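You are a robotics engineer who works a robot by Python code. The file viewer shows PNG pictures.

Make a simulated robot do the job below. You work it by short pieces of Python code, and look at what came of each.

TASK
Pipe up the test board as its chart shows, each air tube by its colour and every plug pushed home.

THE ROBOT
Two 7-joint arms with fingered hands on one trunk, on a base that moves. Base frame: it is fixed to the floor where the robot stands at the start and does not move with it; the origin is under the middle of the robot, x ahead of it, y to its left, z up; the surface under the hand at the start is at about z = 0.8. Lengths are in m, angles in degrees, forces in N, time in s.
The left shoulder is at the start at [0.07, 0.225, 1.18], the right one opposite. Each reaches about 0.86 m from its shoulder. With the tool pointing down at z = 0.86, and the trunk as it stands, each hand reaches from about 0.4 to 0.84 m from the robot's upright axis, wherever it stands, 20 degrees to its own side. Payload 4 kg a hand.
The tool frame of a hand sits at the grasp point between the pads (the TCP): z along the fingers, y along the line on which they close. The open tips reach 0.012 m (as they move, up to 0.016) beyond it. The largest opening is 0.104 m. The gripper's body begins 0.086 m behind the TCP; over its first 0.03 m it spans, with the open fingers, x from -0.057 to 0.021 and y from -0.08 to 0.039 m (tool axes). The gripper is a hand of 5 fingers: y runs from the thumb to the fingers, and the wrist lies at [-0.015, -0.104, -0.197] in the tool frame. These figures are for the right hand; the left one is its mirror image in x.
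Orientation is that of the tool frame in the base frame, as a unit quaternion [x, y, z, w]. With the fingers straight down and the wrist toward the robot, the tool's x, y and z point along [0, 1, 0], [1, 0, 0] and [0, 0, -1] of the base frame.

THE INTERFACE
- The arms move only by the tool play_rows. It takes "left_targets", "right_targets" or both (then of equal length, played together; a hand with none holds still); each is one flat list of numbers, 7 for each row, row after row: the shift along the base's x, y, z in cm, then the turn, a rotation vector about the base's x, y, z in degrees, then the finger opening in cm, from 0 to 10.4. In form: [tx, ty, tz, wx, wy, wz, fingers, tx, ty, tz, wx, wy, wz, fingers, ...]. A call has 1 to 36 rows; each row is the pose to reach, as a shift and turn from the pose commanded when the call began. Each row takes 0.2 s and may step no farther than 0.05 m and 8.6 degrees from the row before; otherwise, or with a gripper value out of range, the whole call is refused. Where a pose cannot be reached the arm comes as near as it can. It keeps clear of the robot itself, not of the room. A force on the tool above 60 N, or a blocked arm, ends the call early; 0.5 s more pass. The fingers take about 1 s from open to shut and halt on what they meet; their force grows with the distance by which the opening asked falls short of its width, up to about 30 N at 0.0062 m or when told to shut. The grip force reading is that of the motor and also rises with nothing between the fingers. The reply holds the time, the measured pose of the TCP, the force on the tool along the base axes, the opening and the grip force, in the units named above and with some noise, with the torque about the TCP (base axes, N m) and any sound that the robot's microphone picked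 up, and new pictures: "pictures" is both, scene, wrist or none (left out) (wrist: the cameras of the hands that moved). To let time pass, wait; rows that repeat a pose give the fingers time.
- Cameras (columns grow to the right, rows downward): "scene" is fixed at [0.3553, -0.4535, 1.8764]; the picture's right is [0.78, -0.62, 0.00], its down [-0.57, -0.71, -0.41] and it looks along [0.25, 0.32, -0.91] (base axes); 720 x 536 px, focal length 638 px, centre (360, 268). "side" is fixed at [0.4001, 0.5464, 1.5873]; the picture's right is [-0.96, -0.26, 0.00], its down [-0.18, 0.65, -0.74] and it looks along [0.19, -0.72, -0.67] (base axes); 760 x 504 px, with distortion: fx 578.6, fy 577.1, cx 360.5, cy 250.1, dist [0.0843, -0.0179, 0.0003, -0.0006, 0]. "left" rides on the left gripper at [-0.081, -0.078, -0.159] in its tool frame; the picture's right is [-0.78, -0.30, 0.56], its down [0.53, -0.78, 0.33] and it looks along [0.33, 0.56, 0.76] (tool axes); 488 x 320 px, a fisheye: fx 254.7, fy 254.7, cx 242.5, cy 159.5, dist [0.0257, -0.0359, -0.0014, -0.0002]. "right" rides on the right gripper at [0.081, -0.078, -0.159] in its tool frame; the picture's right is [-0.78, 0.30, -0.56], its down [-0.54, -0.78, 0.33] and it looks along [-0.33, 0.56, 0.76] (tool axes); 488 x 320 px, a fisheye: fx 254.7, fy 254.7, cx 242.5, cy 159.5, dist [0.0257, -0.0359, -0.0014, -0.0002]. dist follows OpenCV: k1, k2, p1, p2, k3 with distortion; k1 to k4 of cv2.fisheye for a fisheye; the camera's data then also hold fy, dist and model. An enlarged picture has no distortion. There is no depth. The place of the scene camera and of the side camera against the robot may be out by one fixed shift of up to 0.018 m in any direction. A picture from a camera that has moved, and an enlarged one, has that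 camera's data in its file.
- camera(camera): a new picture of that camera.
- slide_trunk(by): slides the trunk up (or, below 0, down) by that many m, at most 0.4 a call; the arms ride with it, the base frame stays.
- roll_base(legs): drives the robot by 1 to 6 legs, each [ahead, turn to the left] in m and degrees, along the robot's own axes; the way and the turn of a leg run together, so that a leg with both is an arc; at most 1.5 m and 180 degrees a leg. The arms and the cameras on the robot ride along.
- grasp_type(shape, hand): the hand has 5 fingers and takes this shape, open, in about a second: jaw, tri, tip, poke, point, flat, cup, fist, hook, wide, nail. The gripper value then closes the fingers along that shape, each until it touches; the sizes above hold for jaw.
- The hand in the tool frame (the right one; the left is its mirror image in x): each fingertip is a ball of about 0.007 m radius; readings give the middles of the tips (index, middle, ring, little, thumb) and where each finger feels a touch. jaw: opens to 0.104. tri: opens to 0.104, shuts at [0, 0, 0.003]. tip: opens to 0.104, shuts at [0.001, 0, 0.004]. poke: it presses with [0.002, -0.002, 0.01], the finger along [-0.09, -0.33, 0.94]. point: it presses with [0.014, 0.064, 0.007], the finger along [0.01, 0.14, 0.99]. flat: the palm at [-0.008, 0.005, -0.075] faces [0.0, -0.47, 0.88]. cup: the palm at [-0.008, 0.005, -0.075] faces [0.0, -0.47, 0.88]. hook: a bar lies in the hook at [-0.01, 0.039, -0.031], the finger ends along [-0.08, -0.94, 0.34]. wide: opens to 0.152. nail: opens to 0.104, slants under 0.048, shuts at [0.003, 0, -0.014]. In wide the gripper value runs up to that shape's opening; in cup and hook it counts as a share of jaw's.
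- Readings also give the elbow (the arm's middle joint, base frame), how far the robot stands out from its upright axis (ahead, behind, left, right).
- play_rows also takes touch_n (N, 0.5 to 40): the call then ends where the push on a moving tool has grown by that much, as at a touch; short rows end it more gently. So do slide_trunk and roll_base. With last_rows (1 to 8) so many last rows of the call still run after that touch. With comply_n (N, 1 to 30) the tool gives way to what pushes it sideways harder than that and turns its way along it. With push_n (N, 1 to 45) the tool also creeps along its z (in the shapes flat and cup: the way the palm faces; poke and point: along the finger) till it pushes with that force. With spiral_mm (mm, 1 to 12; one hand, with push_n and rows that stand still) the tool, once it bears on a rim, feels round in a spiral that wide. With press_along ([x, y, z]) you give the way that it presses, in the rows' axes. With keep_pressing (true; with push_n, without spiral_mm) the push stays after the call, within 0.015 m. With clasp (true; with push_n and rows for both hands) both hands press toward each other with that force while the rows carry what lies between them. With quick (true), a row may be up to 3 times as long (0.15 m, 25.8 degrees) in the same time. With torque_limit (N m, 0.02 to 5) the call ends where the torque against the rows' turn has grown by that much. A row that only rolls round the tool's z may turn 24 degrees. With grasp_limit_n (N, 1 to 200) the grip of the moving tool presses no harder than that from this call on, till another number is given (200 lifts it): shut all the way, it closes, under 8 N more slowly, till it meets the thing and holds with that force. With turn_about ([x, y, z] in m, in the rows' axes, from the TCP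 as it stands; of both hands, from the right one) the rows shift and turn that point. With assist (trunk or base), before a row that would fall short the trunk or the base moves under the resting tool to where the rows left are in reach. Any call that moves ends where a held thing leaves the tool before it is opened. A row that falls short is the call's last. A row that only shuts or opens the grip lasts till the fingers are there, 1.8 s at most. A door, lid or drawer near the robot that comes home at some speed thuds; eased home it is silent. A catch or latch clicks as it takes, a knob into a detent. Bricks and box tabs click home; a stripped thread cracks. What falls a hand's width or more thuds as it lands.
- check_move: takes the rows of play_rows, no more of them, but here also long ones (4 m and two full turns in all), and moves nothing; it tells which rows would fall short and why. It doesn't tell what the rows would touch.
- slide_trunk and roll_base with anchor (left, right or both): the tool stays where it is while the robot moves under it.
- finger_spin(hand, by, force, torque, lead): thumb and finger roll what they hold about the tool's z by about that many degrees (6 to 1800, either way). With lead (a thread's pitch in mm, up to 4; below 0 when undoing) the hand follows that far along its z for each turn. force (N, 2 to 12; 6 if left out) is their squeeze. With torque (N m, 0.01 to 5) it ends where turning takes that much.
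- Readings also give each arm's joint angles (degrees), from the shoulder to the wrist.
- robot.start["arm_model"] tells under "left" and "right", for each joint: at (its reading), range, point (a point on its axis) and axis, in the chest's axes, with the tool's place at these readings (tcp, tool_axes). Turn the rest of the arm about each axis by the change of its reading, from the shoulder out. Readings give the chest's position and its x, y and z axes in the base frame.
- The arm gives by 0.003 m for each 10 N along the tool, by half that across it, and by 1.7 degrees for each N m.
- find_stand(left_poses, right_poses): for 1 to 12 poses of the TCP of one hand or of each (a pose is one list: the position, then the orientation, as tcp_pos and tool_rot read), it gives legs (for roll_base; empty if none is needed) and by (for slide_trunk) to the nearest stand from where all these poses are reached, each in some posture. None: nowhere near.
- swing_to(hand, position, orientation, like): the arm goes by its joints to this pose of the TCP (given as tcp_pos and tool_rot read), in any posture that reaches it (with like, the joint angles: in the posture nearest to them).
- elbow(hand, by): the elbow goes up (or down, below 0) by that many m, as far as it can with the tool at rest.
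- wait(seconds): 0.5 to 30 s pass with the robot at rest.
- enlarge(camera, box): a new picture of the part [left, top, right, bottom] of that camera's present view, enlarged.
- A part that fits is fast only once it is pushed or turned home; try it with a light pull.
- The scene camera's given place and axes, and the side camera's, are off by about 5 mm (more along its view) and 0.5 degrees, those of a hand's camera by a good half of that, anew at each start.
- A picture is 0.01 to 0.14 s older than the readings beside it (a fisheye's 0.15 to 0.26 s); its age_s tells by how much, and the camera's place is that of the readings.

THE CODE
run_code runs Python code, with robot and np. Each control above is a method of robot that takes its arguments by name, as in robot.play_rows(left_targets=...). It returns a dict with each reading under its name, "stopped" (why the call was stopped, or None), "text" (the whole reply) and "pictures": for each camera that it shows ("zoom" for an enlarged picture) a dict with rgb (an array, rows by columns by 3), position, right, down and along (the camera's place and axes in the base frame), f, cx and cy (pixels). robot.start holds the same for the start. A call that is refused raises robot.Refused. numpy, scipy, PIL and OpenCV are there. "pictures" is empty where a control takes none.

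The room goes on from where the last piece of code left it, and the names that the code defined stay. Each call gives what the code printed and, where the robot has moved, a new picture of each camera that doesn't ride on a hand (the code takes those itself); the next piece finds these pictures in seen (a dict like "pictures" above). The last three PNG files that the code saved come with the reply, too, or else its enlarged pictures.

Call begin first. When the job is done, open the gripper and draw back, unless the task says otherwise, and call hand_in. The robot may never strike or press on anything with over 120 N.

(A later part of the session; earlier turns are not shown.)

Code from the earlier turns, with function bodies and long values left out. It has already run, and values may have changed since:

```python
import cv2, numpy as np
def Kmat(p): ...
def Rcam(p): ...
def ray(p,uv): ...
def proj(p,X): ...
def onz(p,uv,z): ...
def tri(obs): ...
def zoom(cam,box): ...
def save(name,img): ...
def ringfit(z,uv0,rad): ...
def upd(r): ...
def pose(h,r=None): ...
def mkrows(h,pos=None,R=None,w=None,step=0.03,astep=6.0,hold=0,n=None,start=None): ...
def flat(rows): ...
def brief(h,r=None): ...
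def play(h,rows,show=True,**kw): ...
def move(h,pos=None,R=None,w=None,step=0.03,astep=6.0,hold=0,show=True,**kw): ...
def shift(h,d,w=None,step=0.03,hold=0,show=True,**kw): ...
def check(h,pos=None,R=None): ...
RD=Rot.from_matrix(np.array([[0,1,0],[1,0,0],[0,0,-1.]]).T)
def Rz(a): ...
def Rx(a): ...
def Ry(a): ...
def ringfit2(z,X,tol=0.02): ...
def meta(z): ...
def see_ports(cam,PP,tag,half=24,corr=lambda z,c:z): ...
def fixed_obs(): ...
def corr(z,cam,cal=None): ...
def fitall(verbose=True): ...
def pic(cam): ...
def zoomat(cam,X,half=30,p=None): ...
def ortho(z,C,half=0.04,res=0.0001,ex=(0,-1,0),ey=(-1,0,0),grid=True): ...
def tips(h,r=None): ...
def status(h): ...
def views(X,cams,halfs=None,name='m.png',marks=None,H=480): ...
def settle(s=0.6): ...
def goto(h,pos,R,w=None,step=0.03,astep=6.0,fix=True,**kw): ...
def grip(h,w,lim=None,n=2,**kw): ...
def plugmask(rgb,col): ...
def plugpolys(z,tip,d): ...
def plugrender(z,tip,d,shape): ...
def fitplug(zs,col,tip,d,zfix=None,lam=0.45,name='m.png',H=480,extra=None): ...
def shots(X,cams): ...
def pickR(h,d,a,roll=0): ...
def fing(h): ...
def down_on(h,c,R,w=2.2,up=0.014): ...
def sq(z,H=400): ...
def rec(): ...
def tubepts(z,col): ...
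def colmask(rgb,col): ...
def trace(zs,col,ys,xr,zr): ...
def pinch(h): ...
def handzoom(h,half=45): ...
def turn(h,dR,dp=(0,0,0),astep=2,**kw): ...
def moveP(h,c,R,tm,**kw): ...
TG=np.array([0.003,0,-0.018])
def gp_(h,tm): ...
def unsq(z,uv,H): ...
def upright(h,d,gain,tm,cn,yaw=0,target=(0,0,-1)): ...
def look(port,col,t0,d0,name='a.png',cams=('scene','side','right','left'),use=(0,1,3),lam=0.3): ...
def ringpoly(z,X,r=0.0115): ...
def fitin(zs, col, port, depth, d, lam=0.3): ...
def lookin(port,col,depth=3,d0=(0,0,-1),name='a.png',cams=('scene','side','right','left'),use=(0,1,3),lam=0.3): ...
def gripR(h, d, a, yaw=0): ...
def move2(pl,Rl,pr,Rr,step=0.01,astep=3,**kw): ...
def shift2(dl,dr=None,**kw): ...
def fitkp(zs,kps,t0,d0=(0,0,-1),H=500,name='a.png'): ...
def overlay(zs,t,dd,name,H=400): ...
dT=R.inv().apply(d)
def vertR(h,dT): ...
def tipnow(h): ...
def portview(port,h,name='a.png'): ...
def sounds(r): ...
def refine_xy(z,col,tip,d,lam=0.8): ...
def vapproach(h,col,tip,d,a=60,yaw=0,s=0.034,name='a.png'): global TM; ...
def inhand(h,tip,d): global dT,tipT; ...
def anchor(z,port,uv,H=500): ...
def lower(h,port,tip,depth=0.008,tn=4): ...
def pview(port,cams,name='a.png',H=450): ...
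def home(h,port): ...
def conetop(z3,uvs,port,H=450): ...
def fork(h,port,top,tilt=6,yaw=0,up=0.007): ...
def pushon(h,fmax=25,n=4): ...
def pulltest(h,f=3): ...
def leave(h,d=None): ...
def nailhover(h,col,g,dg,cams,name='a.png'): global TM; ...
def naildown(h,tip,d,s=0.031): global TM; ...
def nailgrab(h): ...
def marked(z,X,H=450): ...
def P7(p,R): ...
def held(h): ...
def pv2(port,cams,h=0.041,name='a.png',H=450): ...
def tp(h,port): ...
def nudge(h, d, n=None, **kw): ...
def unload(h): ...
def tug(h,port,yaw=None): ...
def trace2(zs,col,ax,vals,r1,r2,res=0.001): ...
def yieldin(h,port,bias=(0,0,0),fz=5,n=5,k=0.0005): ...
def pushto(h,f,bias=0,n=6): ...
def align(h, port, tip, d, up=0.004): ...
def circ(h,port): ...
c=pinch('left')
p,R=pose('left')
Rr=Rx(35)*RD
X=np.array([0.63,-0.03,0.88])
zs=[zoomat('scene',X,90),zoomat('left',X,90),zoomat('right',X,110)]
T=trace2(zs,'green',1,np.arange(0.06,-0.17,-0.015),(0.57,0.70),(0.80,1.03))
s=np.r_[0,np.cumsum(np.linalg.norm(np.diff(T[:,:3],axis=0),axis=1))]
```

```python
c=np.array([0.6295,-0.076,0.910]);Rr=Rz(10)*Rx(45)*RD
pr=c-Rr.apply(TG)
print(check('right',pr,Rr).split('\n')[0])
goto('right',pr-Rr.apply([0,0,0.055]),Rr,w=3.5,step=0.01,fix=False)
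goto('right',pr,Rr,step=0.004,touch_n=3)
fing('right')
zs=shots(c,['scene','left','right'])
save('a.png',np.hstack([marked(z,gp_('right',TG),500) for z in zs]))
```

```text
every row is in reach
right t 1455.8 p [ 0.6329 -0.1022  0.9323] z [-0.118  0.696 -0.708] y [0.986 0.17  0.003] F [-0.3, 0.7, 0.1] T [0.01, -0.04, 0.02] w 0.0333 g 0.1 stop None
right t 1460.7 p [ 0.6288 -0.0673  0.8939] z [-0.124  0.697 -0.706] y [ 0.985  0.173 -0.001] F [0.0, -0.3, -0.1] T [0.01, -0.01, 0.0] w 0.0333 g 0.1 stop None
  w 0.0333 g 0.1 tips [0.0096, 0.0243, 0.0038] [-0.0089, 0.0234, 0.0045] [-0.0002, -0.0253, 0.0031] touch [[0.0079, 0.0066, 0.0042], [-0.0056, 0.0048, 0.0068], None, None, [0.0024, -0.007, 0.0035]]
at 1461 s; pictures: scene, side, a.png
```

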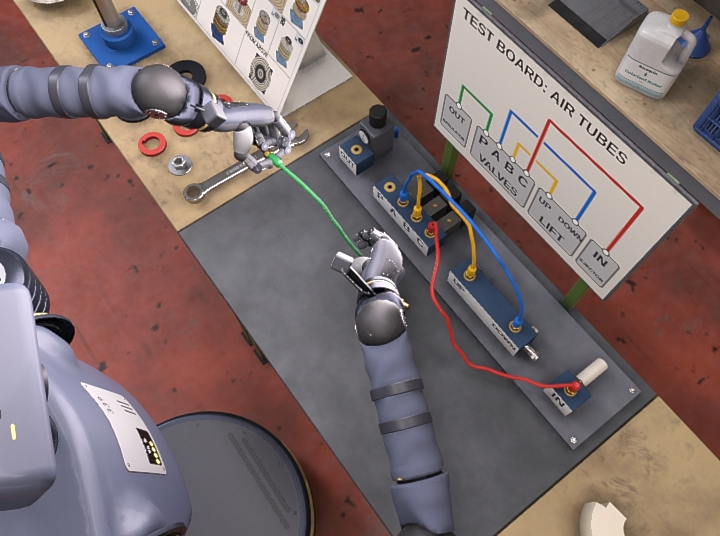

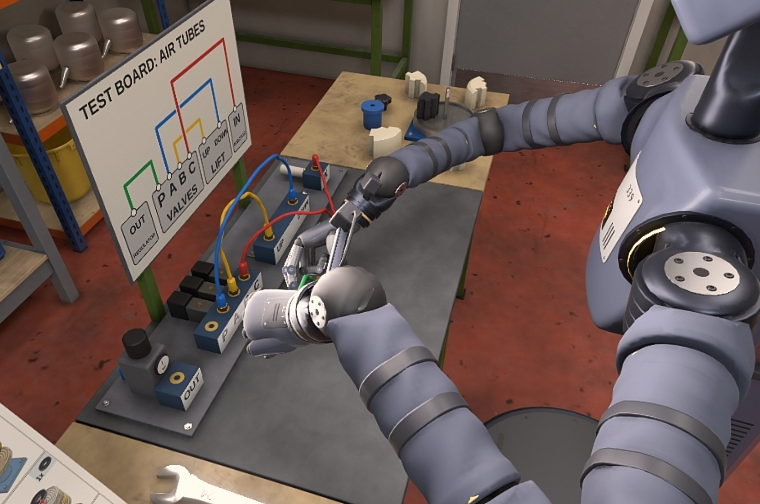

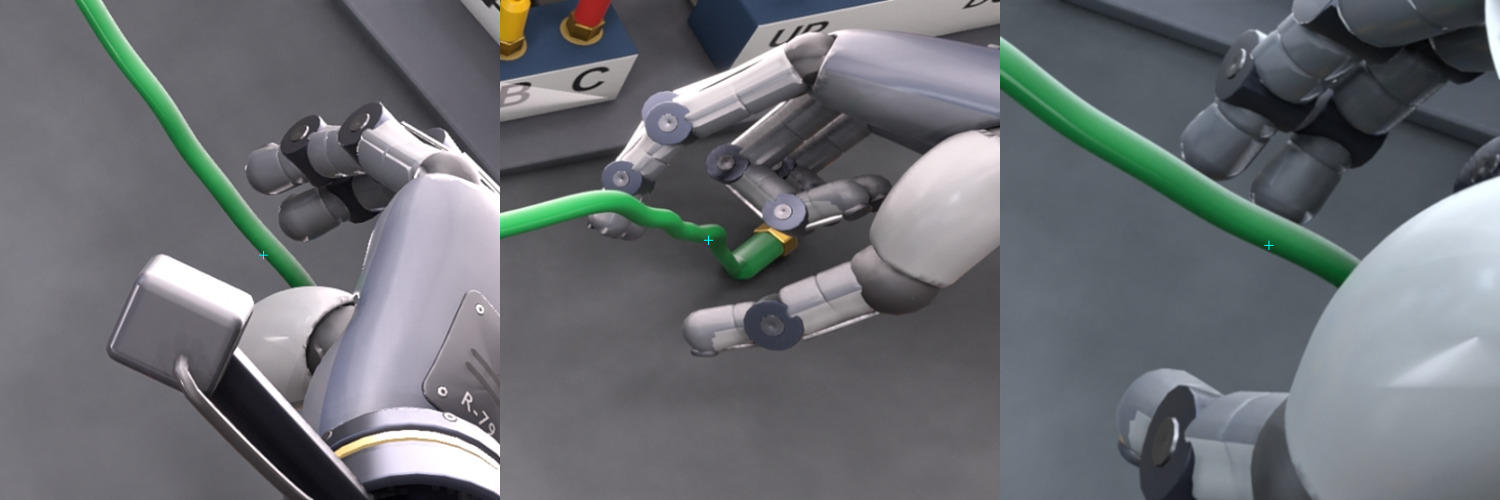

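```python
grip('right',0,7,n=3);settle();fing('right');fing('left')
Rl=Rz(6)*Rx(-10)*RD;Rr=Rz(10)*Rx(40)*RD
move2(np.array([0.61,0.085,0.955]),Rl,np.array([0.625,-0.065,1.0]),Rr,step=0.005,astep=1.5);fing('left');fing('right')
Rl=Rz(6)*Rx(5)*RD;Rr=Rz(10)*Rx(30)*RD
move2(np.array([0.615,0.075,0.90]),Rl,np.array([0.625,-0.045,1.035]),Rr,step=0.005,astep=1.5);settle();fing('left');fing('right')
save('a.png',np.hstack([sq(zoomat('scene',[0.62,0.0,0.95],90),550),sq(zoomat('right',[0.62,0.03,0.95],130),550)]))
```

```text
right t 1462.8 p [ 0.6288 -0.0673  0.894 ] z [-0.124  0.697 -0.706] y [ 0.985  0.173 -0.001] F [-0.3, 0.1, -0.2] T [-0.03, -0.02, 0.0] w 0.0 g 7.3 stop None
  w 0.0 g 6.8 tips [0.0087, 0.0026, 0.0032] [-0.0091, 0.0023, 0.0034] [-0.0002, -0.0056, 0.0032] touch [[0.0079, 0.0066, 0.0042], [-0.0056, 0.0048, 0.0068], None, None, [0.0024, -0.007, 0.0035]]
  w 0.0067 g 4.7 tips [-0.0038, 0.0092, -0.0143] [0.0091, -0.0023, -0.0583] [-0.003, -0.0134, -0.0151] touch [[-0.0044, 0.0062, -0.0127], None, None, None, [-0.0034, -0.0083, -0.0137]]
left t 1468.2 p [0.6097 0.0843 0.9564] z [ 0.017 -0.174 -0.985] y [ 0.995  0.103 -0.001] F [0.2, -0.2, 0.8] T [-0.05, 0.0, 0.02] w 0.0062 g 4.6 stop None
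right t 1468.2 p [ 0.6264 -0.0634  0.9999] z [-0.115  0.628 -0.77 ] y [ 0.984  0.179 -0.001] F [-0.4, 0.1, -1.1] T [0.0, 0.0, 0.0] w 0.0 g 6.8 stop None
  w 0.0062 g 4.6 tips [-0.0046, 0.008, -0.0136] [0.0091, -0.0023, -0.0583] [-0.0032, -0.0116, -0.0152] touch [[-0.0018, 0.0049, -0.012], None, None, None, [-0.0027, -0.0082, -0.0146]]
  w 0.0 g 6.8 tips [0.0087, 0.0026, 0.0032] [-0.0091, 0.0023, 0.0034] [-0.0003, -0.0057, 0.0031] touch [[0.0079, 0.0066, 0.0042], [-0.0056, 0.0048, 0.0068], None, None, [0.0024, -0.007, 0.0035]]
left t 1471.0 p [0.6148 0.074  0.8999] z [-0.01   0.084 -0.996] y [ 0.994  0.109 -0.001] F [0.2, -2.5, 2.7] T [0.05, 0.0, 0.02] w 0.0081 g 4.6 stop None
right t 1471.0 p [ 0.6244 -0.0438  1.0324] z [-0.092  0.493 -0.865] y [ 0.985  0.175 -0.005] F [0.3, 2.3, -3.5] T [-0.05, -0.02, -0.02] w 0.0 g 7.2 stop None
  w 0.008 g 4.6 tips [-0.0041, 0.0105, -0.0138] [0.0091, -0.0023, -0.0583] [-0.0031, -0.0141, -0.0155] touch [[-0.0028, 0.0059, -0.0135], None, None, None, [-0.0039, -0.0092, -0.0153]]
  w 0.0 g 7.0 tips [0.0089, 0.0035, 0.0043] [-0.0078, 0.0021, 0.0048] [0.0009, -0.0051, 0.0028] touch [[0.0079, 0.0066, 0.0042], [-0.0056, 0.0048, 0.0068], None, None, [0.0024, -0.007, 0.0035]]
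at 1472 s; pictures: scene, side, a.png
```

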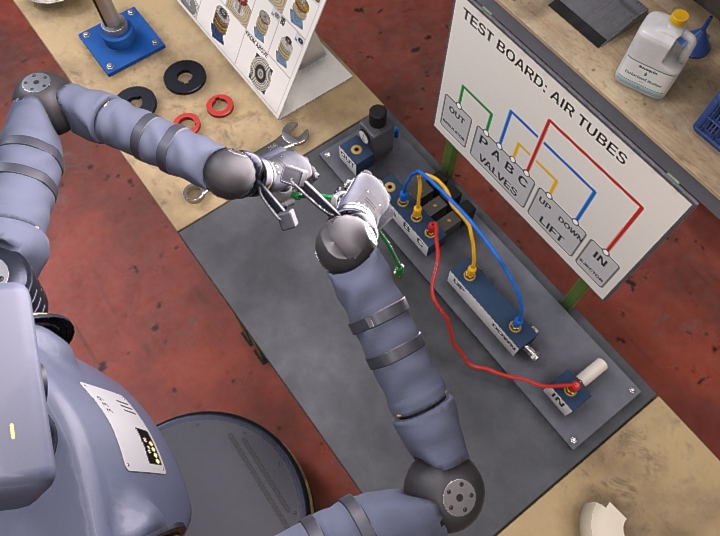

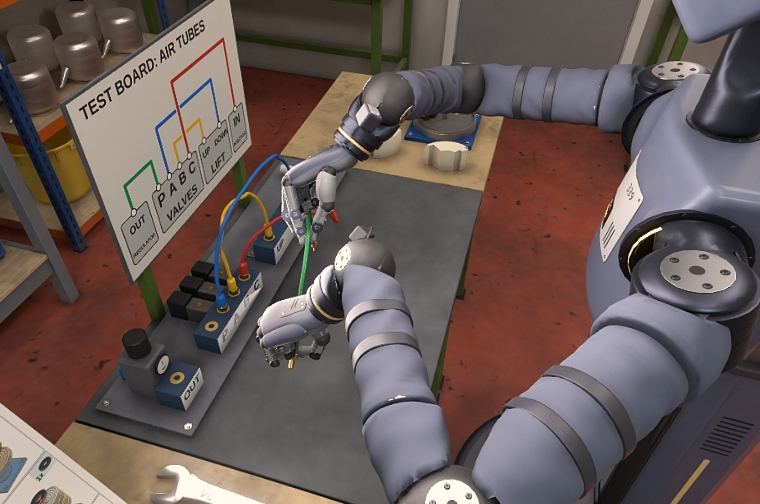

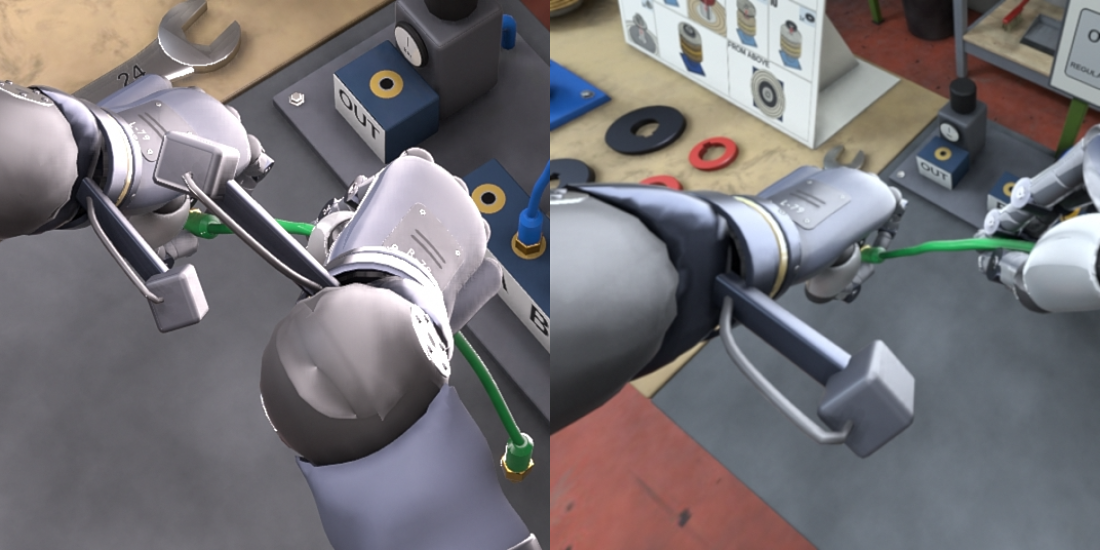

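```python
shift('left',[0.002,-0.035,-0.01],step=0.004);settle()
grip('left',3.5,200,n=4);settle(1)
shift('left',[0,0.07,0.03],step=0.01)
upd(robot.grasp_type(shape='tri',hand='left'));grip('left',3.0,200,n=3,show=False)
goto('left',np.array([0.615,0.12,0.92]),Rx(-20)*RD,step=0.01,fix=False);settle(2)
X=np.array([0.62,0.0,0.89])
zs=[zoomat('scene',X,60),zoomat('side',X,60),zoomat('left',X,80),zoomat('right',X,80)]
save('a.png',np.hstack([marked(z,X,400) for z in zs]))
```

```text
left t 1476.4 p [0.6164 0.0397 0.8893] z [-0.01   0.084 -0.996] y [ 0.994  0.106 -0.001] F [-0.8, 0.2, -0.1] T [-0.06, -0.03, 0.0] w 0.0 g 4.8 stop None
left t 1478.7 p [0.6164 0.0397 0.8896] z [-0.012  0.086 -0.996] y [ 0.994  0.106 -0.002] F [-0.2, -0.1, -0.4] T [-0.02, -0.02, 0.0] w 0.0353 g 0.0 stop None
left t 1481.6 p [0.6164 0.1102 0.919 ] z [-0.012  0.086 -0.996] y [ 0.994  0.106 -0.002] F [0.2, 0.0, -1.1] T [-0.01, -0.01, 0.02] w 0.0349 g 0.0 stop None
left t 1486.6 p [0.6154 0.1205 0.9208] z [ 0.003 -0.343 -0.94 ] y [1.    0.002 0.003] F [0.2, 0.0, -1.3] T [0.01, 0.0, 0.0] w 0.0311 g 0.0 stop None
at 1489 s; pictures: scene, side, a.png
```

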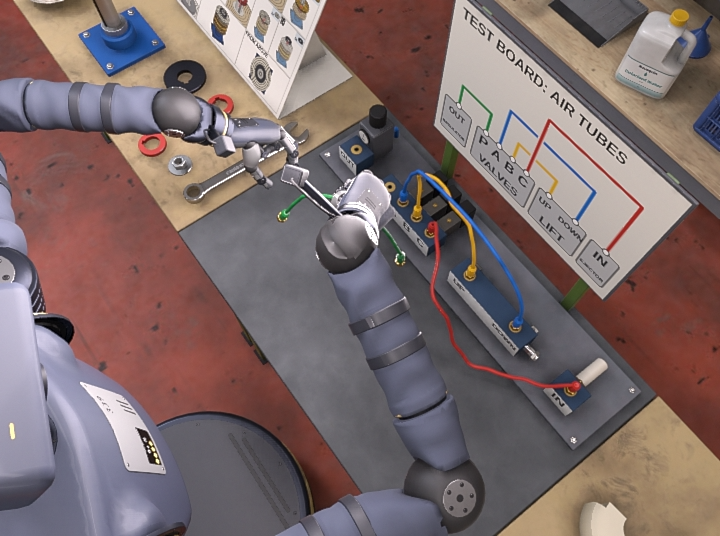

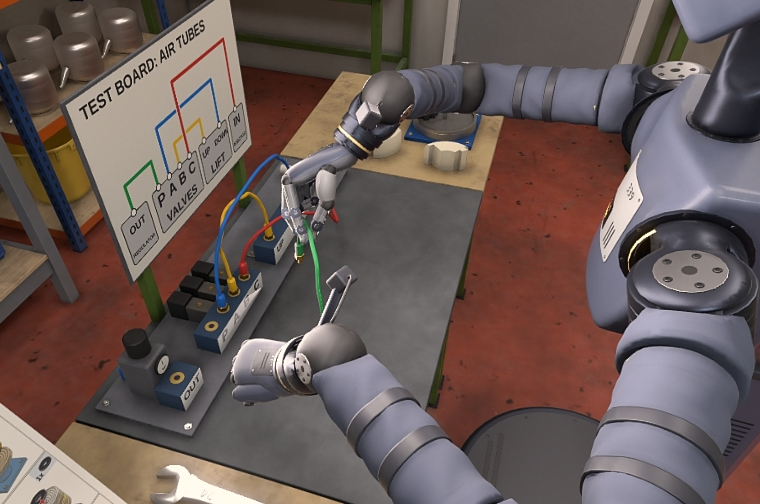

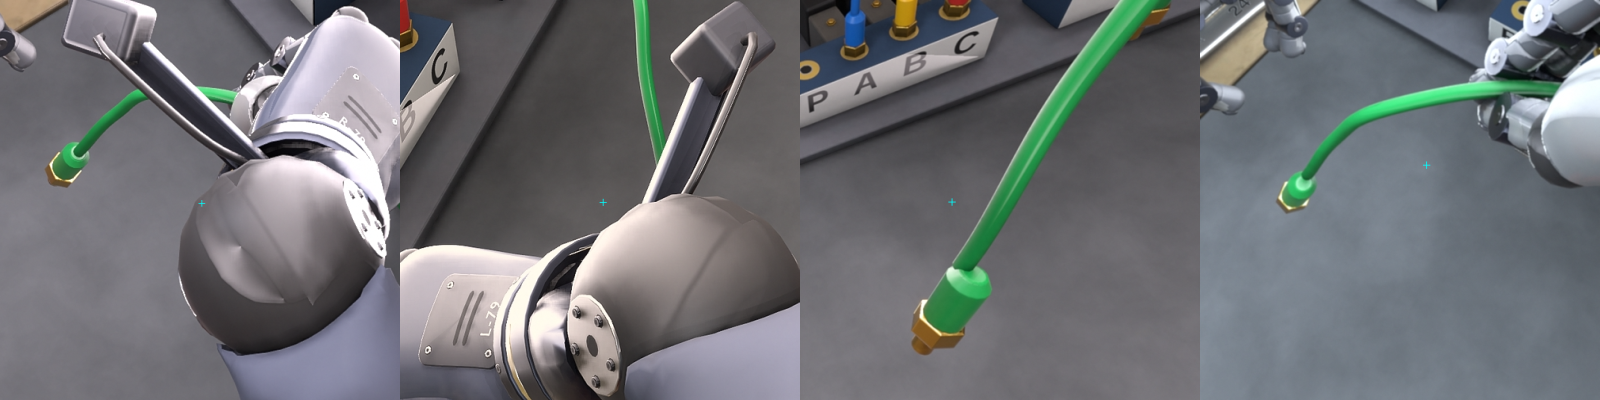

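```python
C,e=tri([(zs[0],unsq(zs[0],(82,148),400)),(zs[2],unsq(zs[2],(163,268),400)),(zs[3],unsq(zs[3],(107,178),400))]);print(C,e)
zs=shots(C-[0,0,0.02],['scene','left','right'])
tip,d=fitplug(zs,'green',C+[0,0.005,-0.047],[0,0.1,-1],name='a.png')
```

```text
[0.5753 0.037  0.9462] [1.7, 0.5, 1.4]
plug tip [0.5677 0.0567 0.909 ] dir [-0.182  0.414 -0.892] score 423
at 1491 s; pictures: a.png
```

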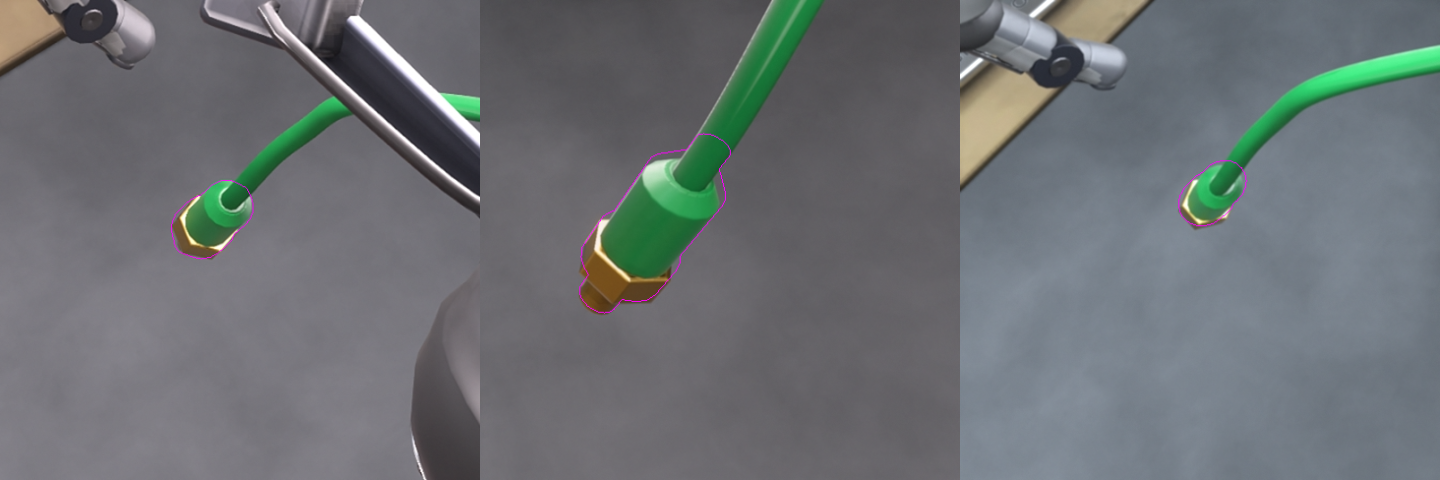

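```python
t3=vapproach('left','green',tip,d,a=68,yaw=0)
print(t3);fing('left')
zs=shots(tip-d*0.03,['left','right','scene'])
save('b.png',np.hstack([marked(z,pinch('left'),500) for z in zs]))
```

```text
every row is in reach
left t 1495.2 p [0.5776 0.0781 0.9583] z [-0.185  0.049 -0.981] y [ 0.982  0.041 -0.183] F [0.1, -0.8, -0.1] T [-0.01, 0.01, 0.04] w 0.0311 g 0.0 stop None
left t 1498.6 p [0.5741 0.049  0.9471] z [-0.187  0.042 -0.982] y [ 0.982  0.041 -0.185] F [-0.4, -0.2, -0.4] T [0.0, -0.01, -0.01] w 0.0311 g 0.0 stop None
  hand-camera shift mm [-2.1 -2.3]
  hand-camera shift mm [0.8 0.3]
  left over mm [ 0.7  0.3 -0.6]
[0.5663 0.0547 0.909 ]
  w 0.0311 g 0.0 tips [-0.0077, 0.0213, 0.0046] [0.0093, 0.0222, 0.0045] [0.0001, -0.0236, 0.0027] touch [[-0.0019, 0.0003, -0.0157], [0.0049, -0.0027, -0.0335], None, None, [-0.0022, -0.0058, -0.0191]]
at 1502 s; pictures: scene, side, a.png, b.png
```

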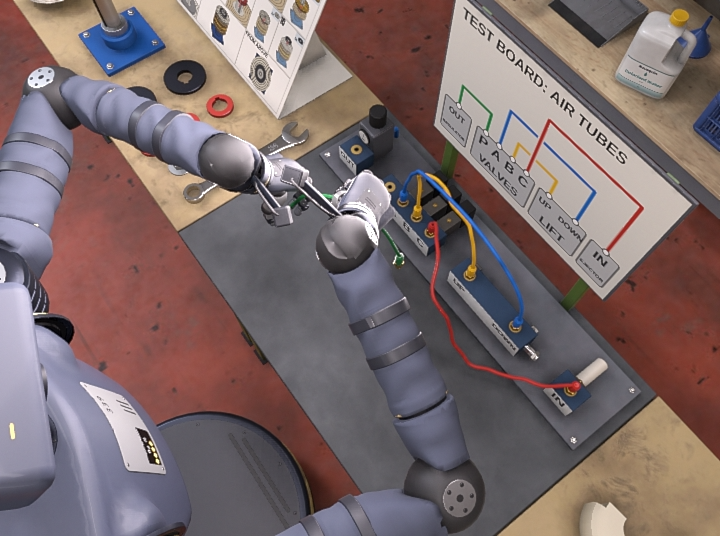

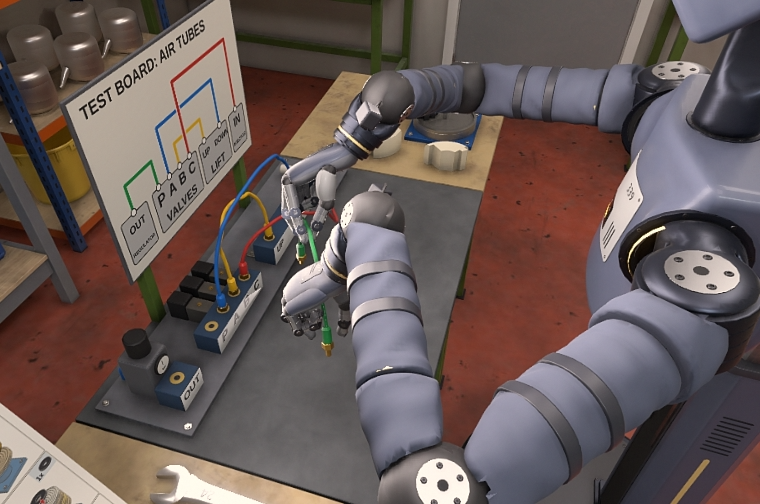

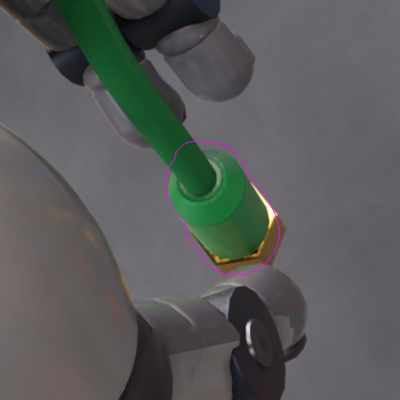

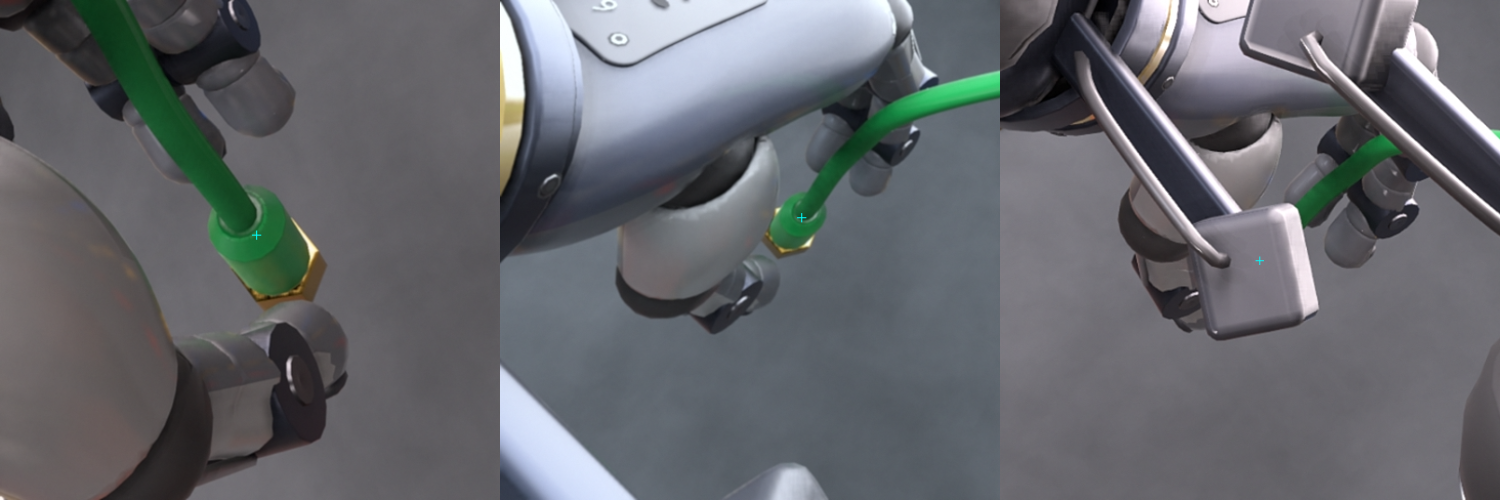

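```python
zs=[zoomat('side',pinch('left')-[0,0,0.01],30),zoomat('left',pinch('left'),45),zoomat('right',pinch('left'),40)]
save('a.png',np.hstack([marked(z,pinch('left'),500) for z in zs]))
```

```text
at 1502 s; pictures: a.png
```

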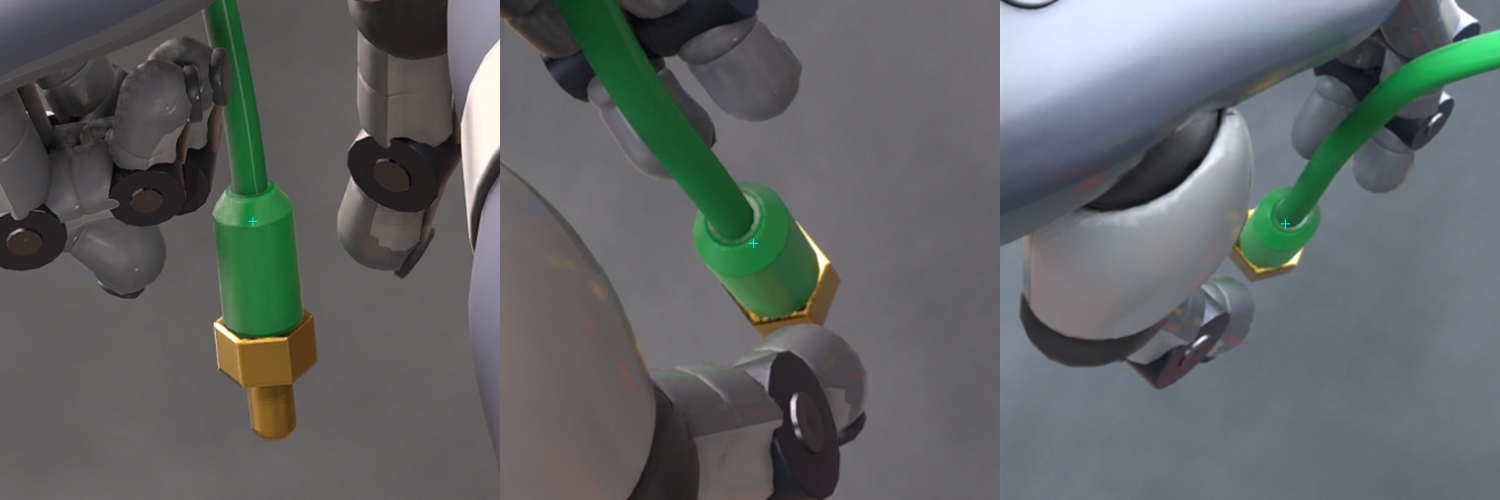

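```python
tip,d=fitkp(zs,[(0,47,(250,188)),(0,0,(274,433)),(1,47,(235,218)),(1,22,(279,279)),(2,47,(291,214)),(2,22,(271,245))],t3,d)
e=tip-d*0.034-pinch('left');print(e*1000)
nudge('left',e)
zs=[zoomat('side',pinch('left')-[0,0,0.01],30),zoomat('left',pinch('left'),45),zoomat('right',pinch('left'),40)]
save('b.png',np.hstack([marked(z,pinch('left'),500) for z in zs]))
```

```text
tip [0.564  0.0558 0.9032] dir [-0.202  0.379 -0.903] res [-0.8 -0.   0.3 -0.4  0.7  0.8  0.4  0.4  0.1  0.1 -0.1 -1.1]
[-0.8851  2.6128 -6.0708]
[0.5729 0.0425 0.9372] [0.09, 0.42, 0.04] []
at 1504 s; pictures: scene, side, a.png, b.png
```

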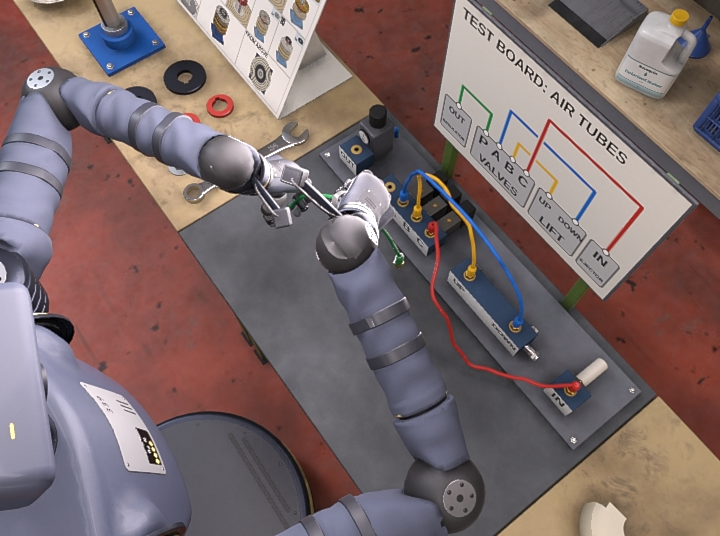

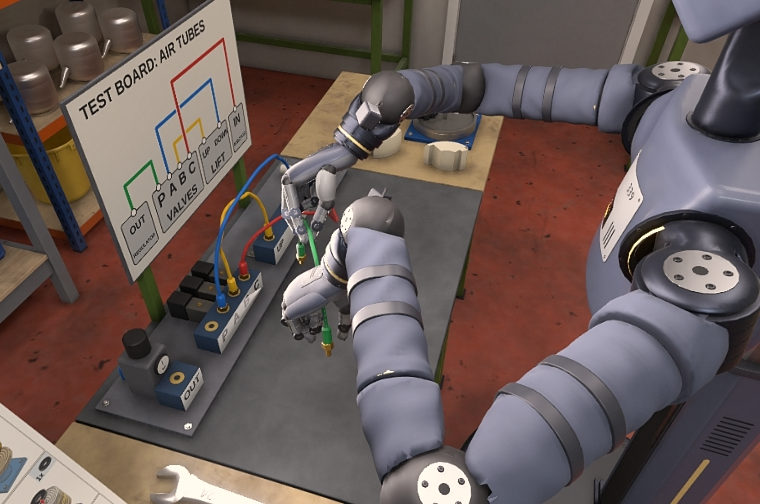

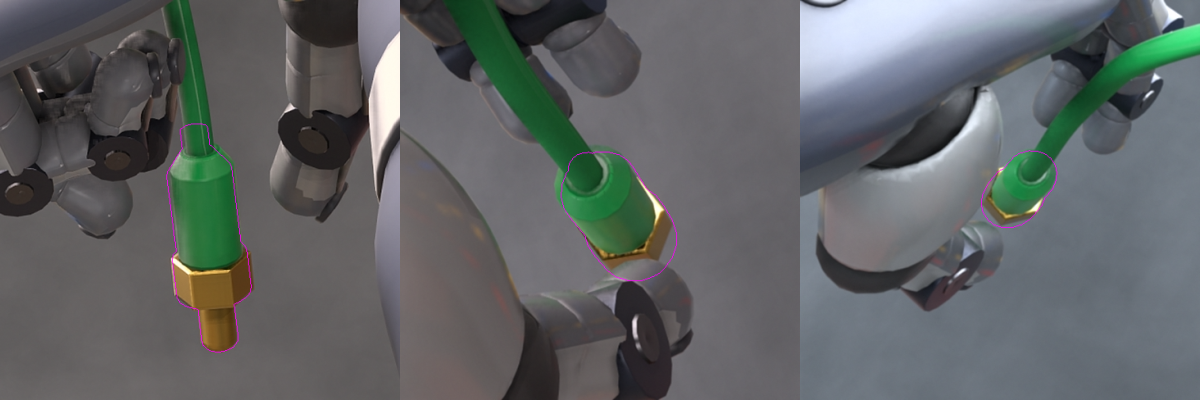

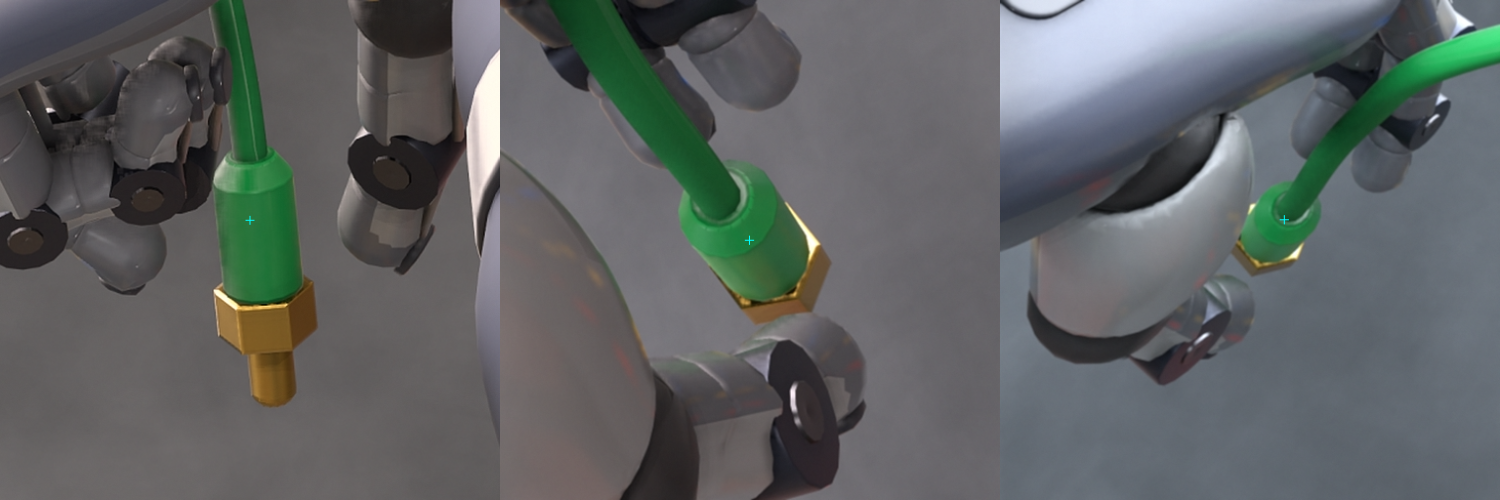

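```python
grip('left',0,5,n=3);settle();fing('left')
grip('left',0,12,n=3);settle(1);fing('left')
zs=[zoomat('side',pinch('left')-[0,0,0.01],30),zoomat('left',pinch('left'),45),zoomat('right',pinch('left'),40)]
save('b.png',np.hstack([marked(z,pinch('left'),500) for z in zs]))
```

```text
left t 1505.5 p [0.5729 0.0424 0.9372] z [-0.187  0.042 -0.982] y [ 0.982  0.041 -0.185] F [-0.2, -0.8, 0.5] T [0.02, -0.03, -0.03] w 0.0083 g 5.2 stop None
  w 0.009 g 4.7 tips [-0.0095, 0.0114, 0.0043] [0.0079, 0.0069, 0.0028] [-0.0009, -0.0131, 0.0026] touch [[-0.0075, 0.0062, 0.0028], [0.0041, 0.003, 0.0064], None, None, [-0.0022, -0.0074, 0.0031]]
left t 1507.0 p [0.5729 0.0424 0.9372] z [-0.187  0.042 -0.982] y [ 0.982  0.041 -0.185] F [-0.8, 0.8, -0.6] T [0.0, -0.03, 0.01] w 0.0076 g 12.3 stop None
  w 0.0076 g 11.8 tips [-0.0095, 0.0114, 0.0043] [0.0094, 0.0059, 0.0032] [0.0005, -0.0125, 0.0021] touch [[-0.0082, 0.0066, 0.0023], [0.005, 0.0022, 0.0067], None, None, [-0.0015, -0.0083, 0.0025]]
at 1508 s; pictures: scene, side, b.png
```

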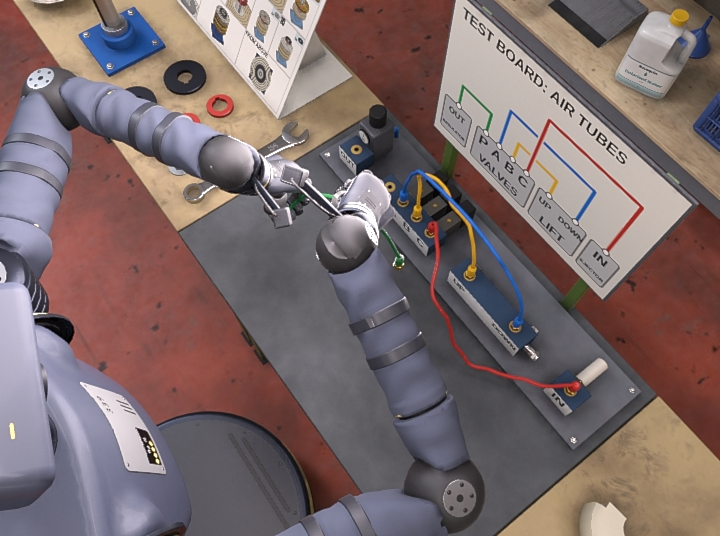

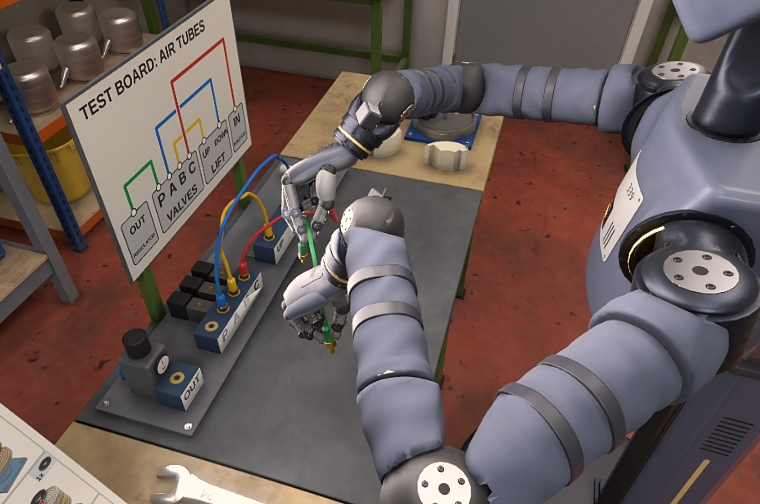

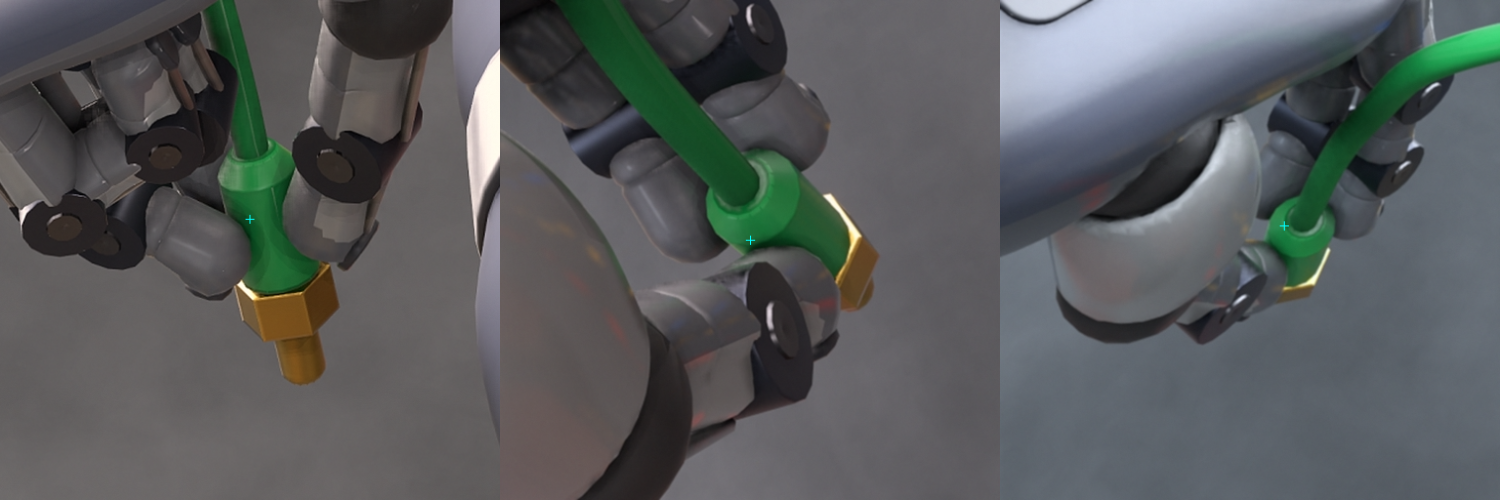

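```python
tip,d=fitkp(zs,[(0,47,(254,149)),(0,0,(302,378)),(1,47,(241,182)),(1,0,(356,295)),(2,47,(303,220)),(2,22,(298,263))],tip,d)
inhand('left',tip,d);RI=vertR('left',dT);print(RI.apply([0,0,1]),RI.apply([0,1,0]))
for i in (0,1,4):
    q=tips('left')[i]-tip;print(i,round(-q@d*1000,1),((q-d*(q@d))*1000).round(1),round(np.linalg.norm(q-d*(q@d))*1000,1))
print(gp_('right',TG),np.linalg.norm(gp_('right',TG)-(tip-d*0.047)))
```

```text
tip [0.5627 0.0468 0.8994] dir [-0.249  0.25  -0.936] res [-1.3 -0.  -0.6 -1.   1.3  2.3  0.7  0.7  1.1  0.  -0.8 -1.4]
in tool [ 0.0028 -0.0029  0.0392] [ 0.213 -0.061  0.975]
[ 0.0652 -0.2116 -0.9752] [0.9978 0.0248 0.0613]
0 37.5 [11.6 -3.8 -4.1] 12.8
1 34.3 [ 6.6 14.   2. ] 15.6
4 36.1 [-11.5   4.8   4.3] 13.1
[ 0.6249 -0.0512  1.0536] 0.14883628706699648
at 1508 s; pictures: a.png
```

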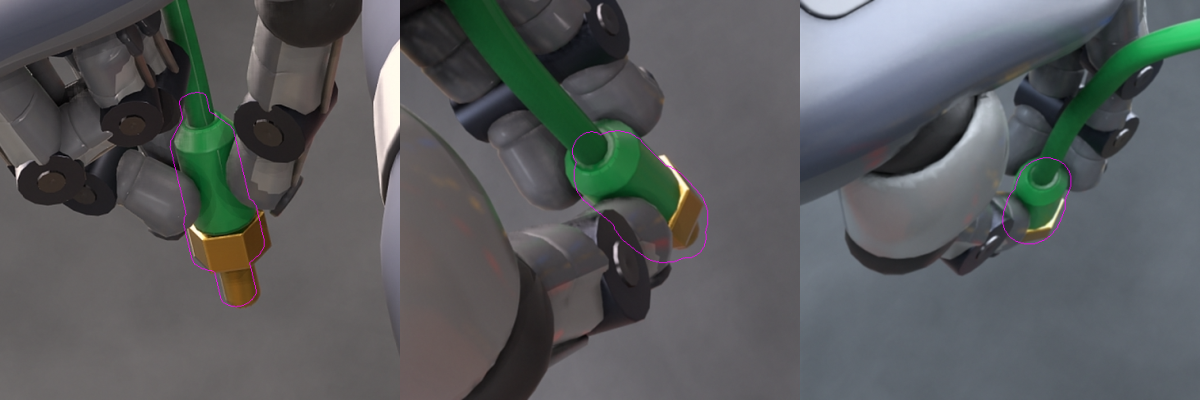

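```python
grip('left',3.0,200,n=3,show=False);settle(2)
p,R=pose('left');nudge('left',R.apply([-0.003,0,0.001]));settle(1)
grip('left',0,5,n=3,show=False);settle();fing('left')
grip('left',0,12,n=3,show=False);settle(1);fing('left')
zs=[zoomat('side',pinch('left')-[0,0,0.01],30),zoomat('left',pinch('left'),45),zoomat('right',pinch('left'),40)]
save('b.png',np.hstack([marked(z,pinch('left'),500) for z in zs]))
```

```text
[0.5718 0.0386 0.9353] [0.11, -0.22, 0.11] [] 
  w 0.0088 g 4.0 tips [-0.0085, 0.005, 0.004] [0.0084, 0.012, 0.0039] [-0.0006, -0.0141, 0.0026] touch [[-0.0028, 0.0011, 0.0019], [0.0077, 0.0063, 0.0035], None, None, [0.0, -0.0084, 0.0024]]
  w 0.0002 g 11.5 tips [-0.008, 0.0029, 0.0035] [0.0088, 0.0032, 0.0028] [-0.0007, -0.0041, 0.0018] touch [[-0.0028, 0.0011, 0.0019], [0.0077, 0.0063, 0.0035], None, None, [0.0, -0.0084, 0.0024]]
at 1519 s; pictures: scene, side, b.png
```

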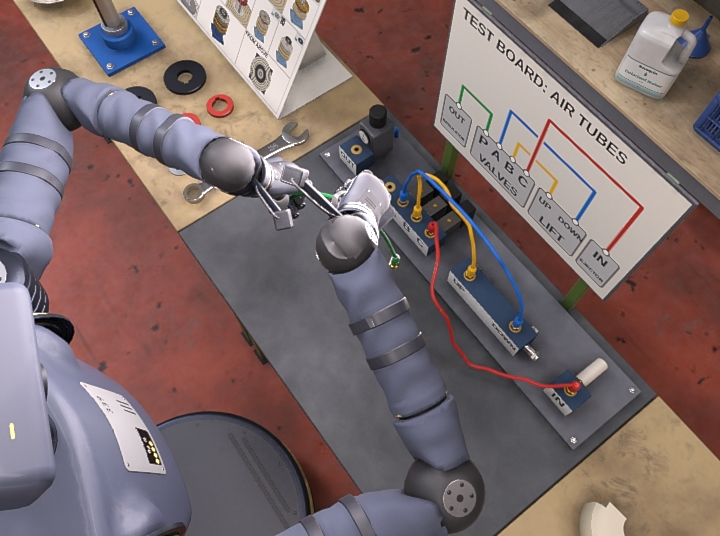

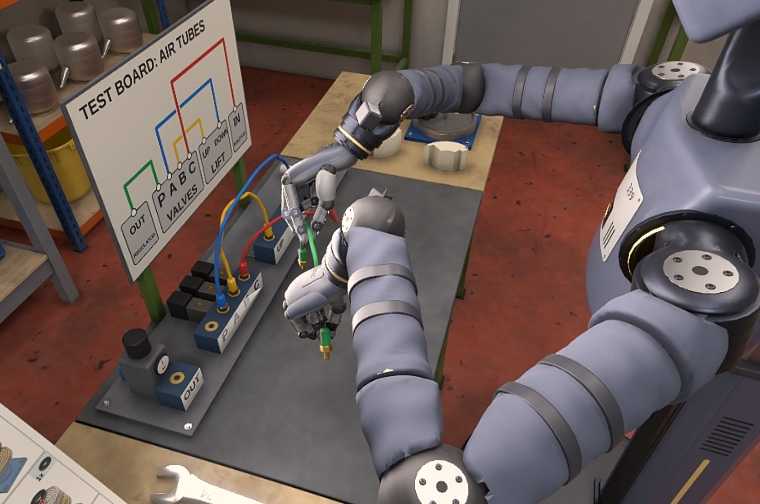

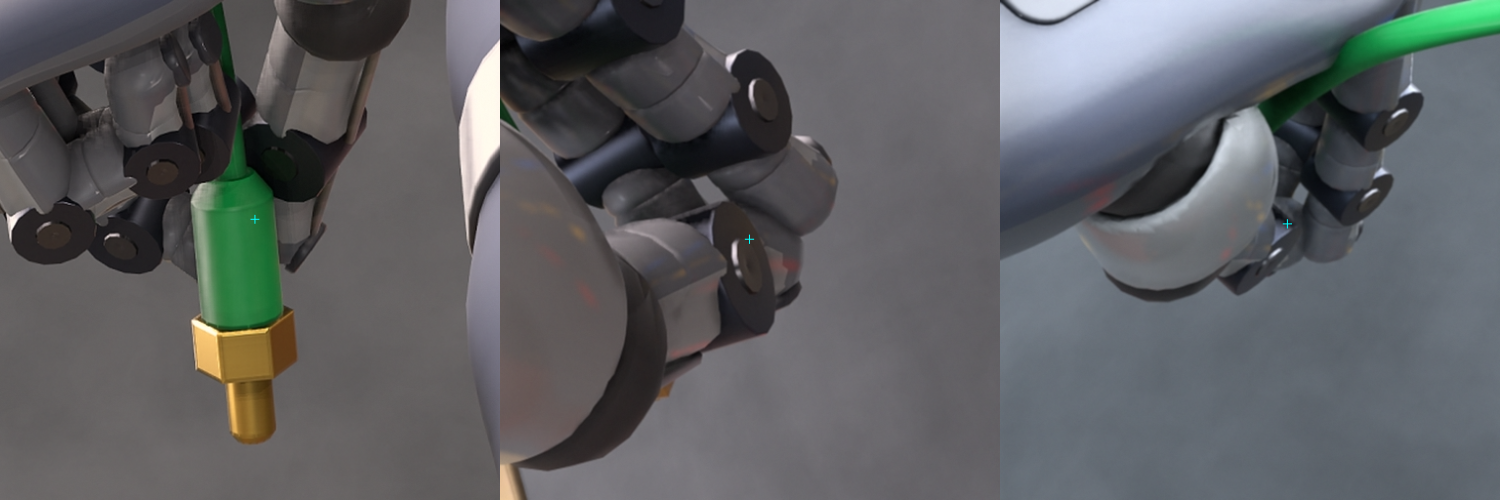

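```python
grip('left',3.0,200,n=3,show=False);settle(1)
p,R=pose('left');nudge('left',np.array([0.5725,0.0410,0.9360])-p);settle(4)
zs=[zoomat('side',pinch('left')-[0,0,0.01],30),zoomat('left',pinch('left'),45),zoomat('right',pinch('left'),40)]
save('b.png',np.hstack([marked(z,pinch('left'),500) for z in zs]));fing('left');print(pose('left')[0])
```

```text
[0.5715 0.0413 0.9351] [-0.14, 0.13, -0.09] [] 
  w 0.0286 g 0.1 tips [-0.0087, 0.0219, 0.0038] [0.009, 0.0222, 0.0036] [-0.0001, -0.023, 0.0024] touch [[-0.0028, 0.0011, 0.0019], [0.0077, 0.0063, 0.0035], None, None, [0.0, -0.0084, 0.0024]]
[0.5715 0.0413 0.9351]
at 1529 s; pictures: scene, side, b.png
```

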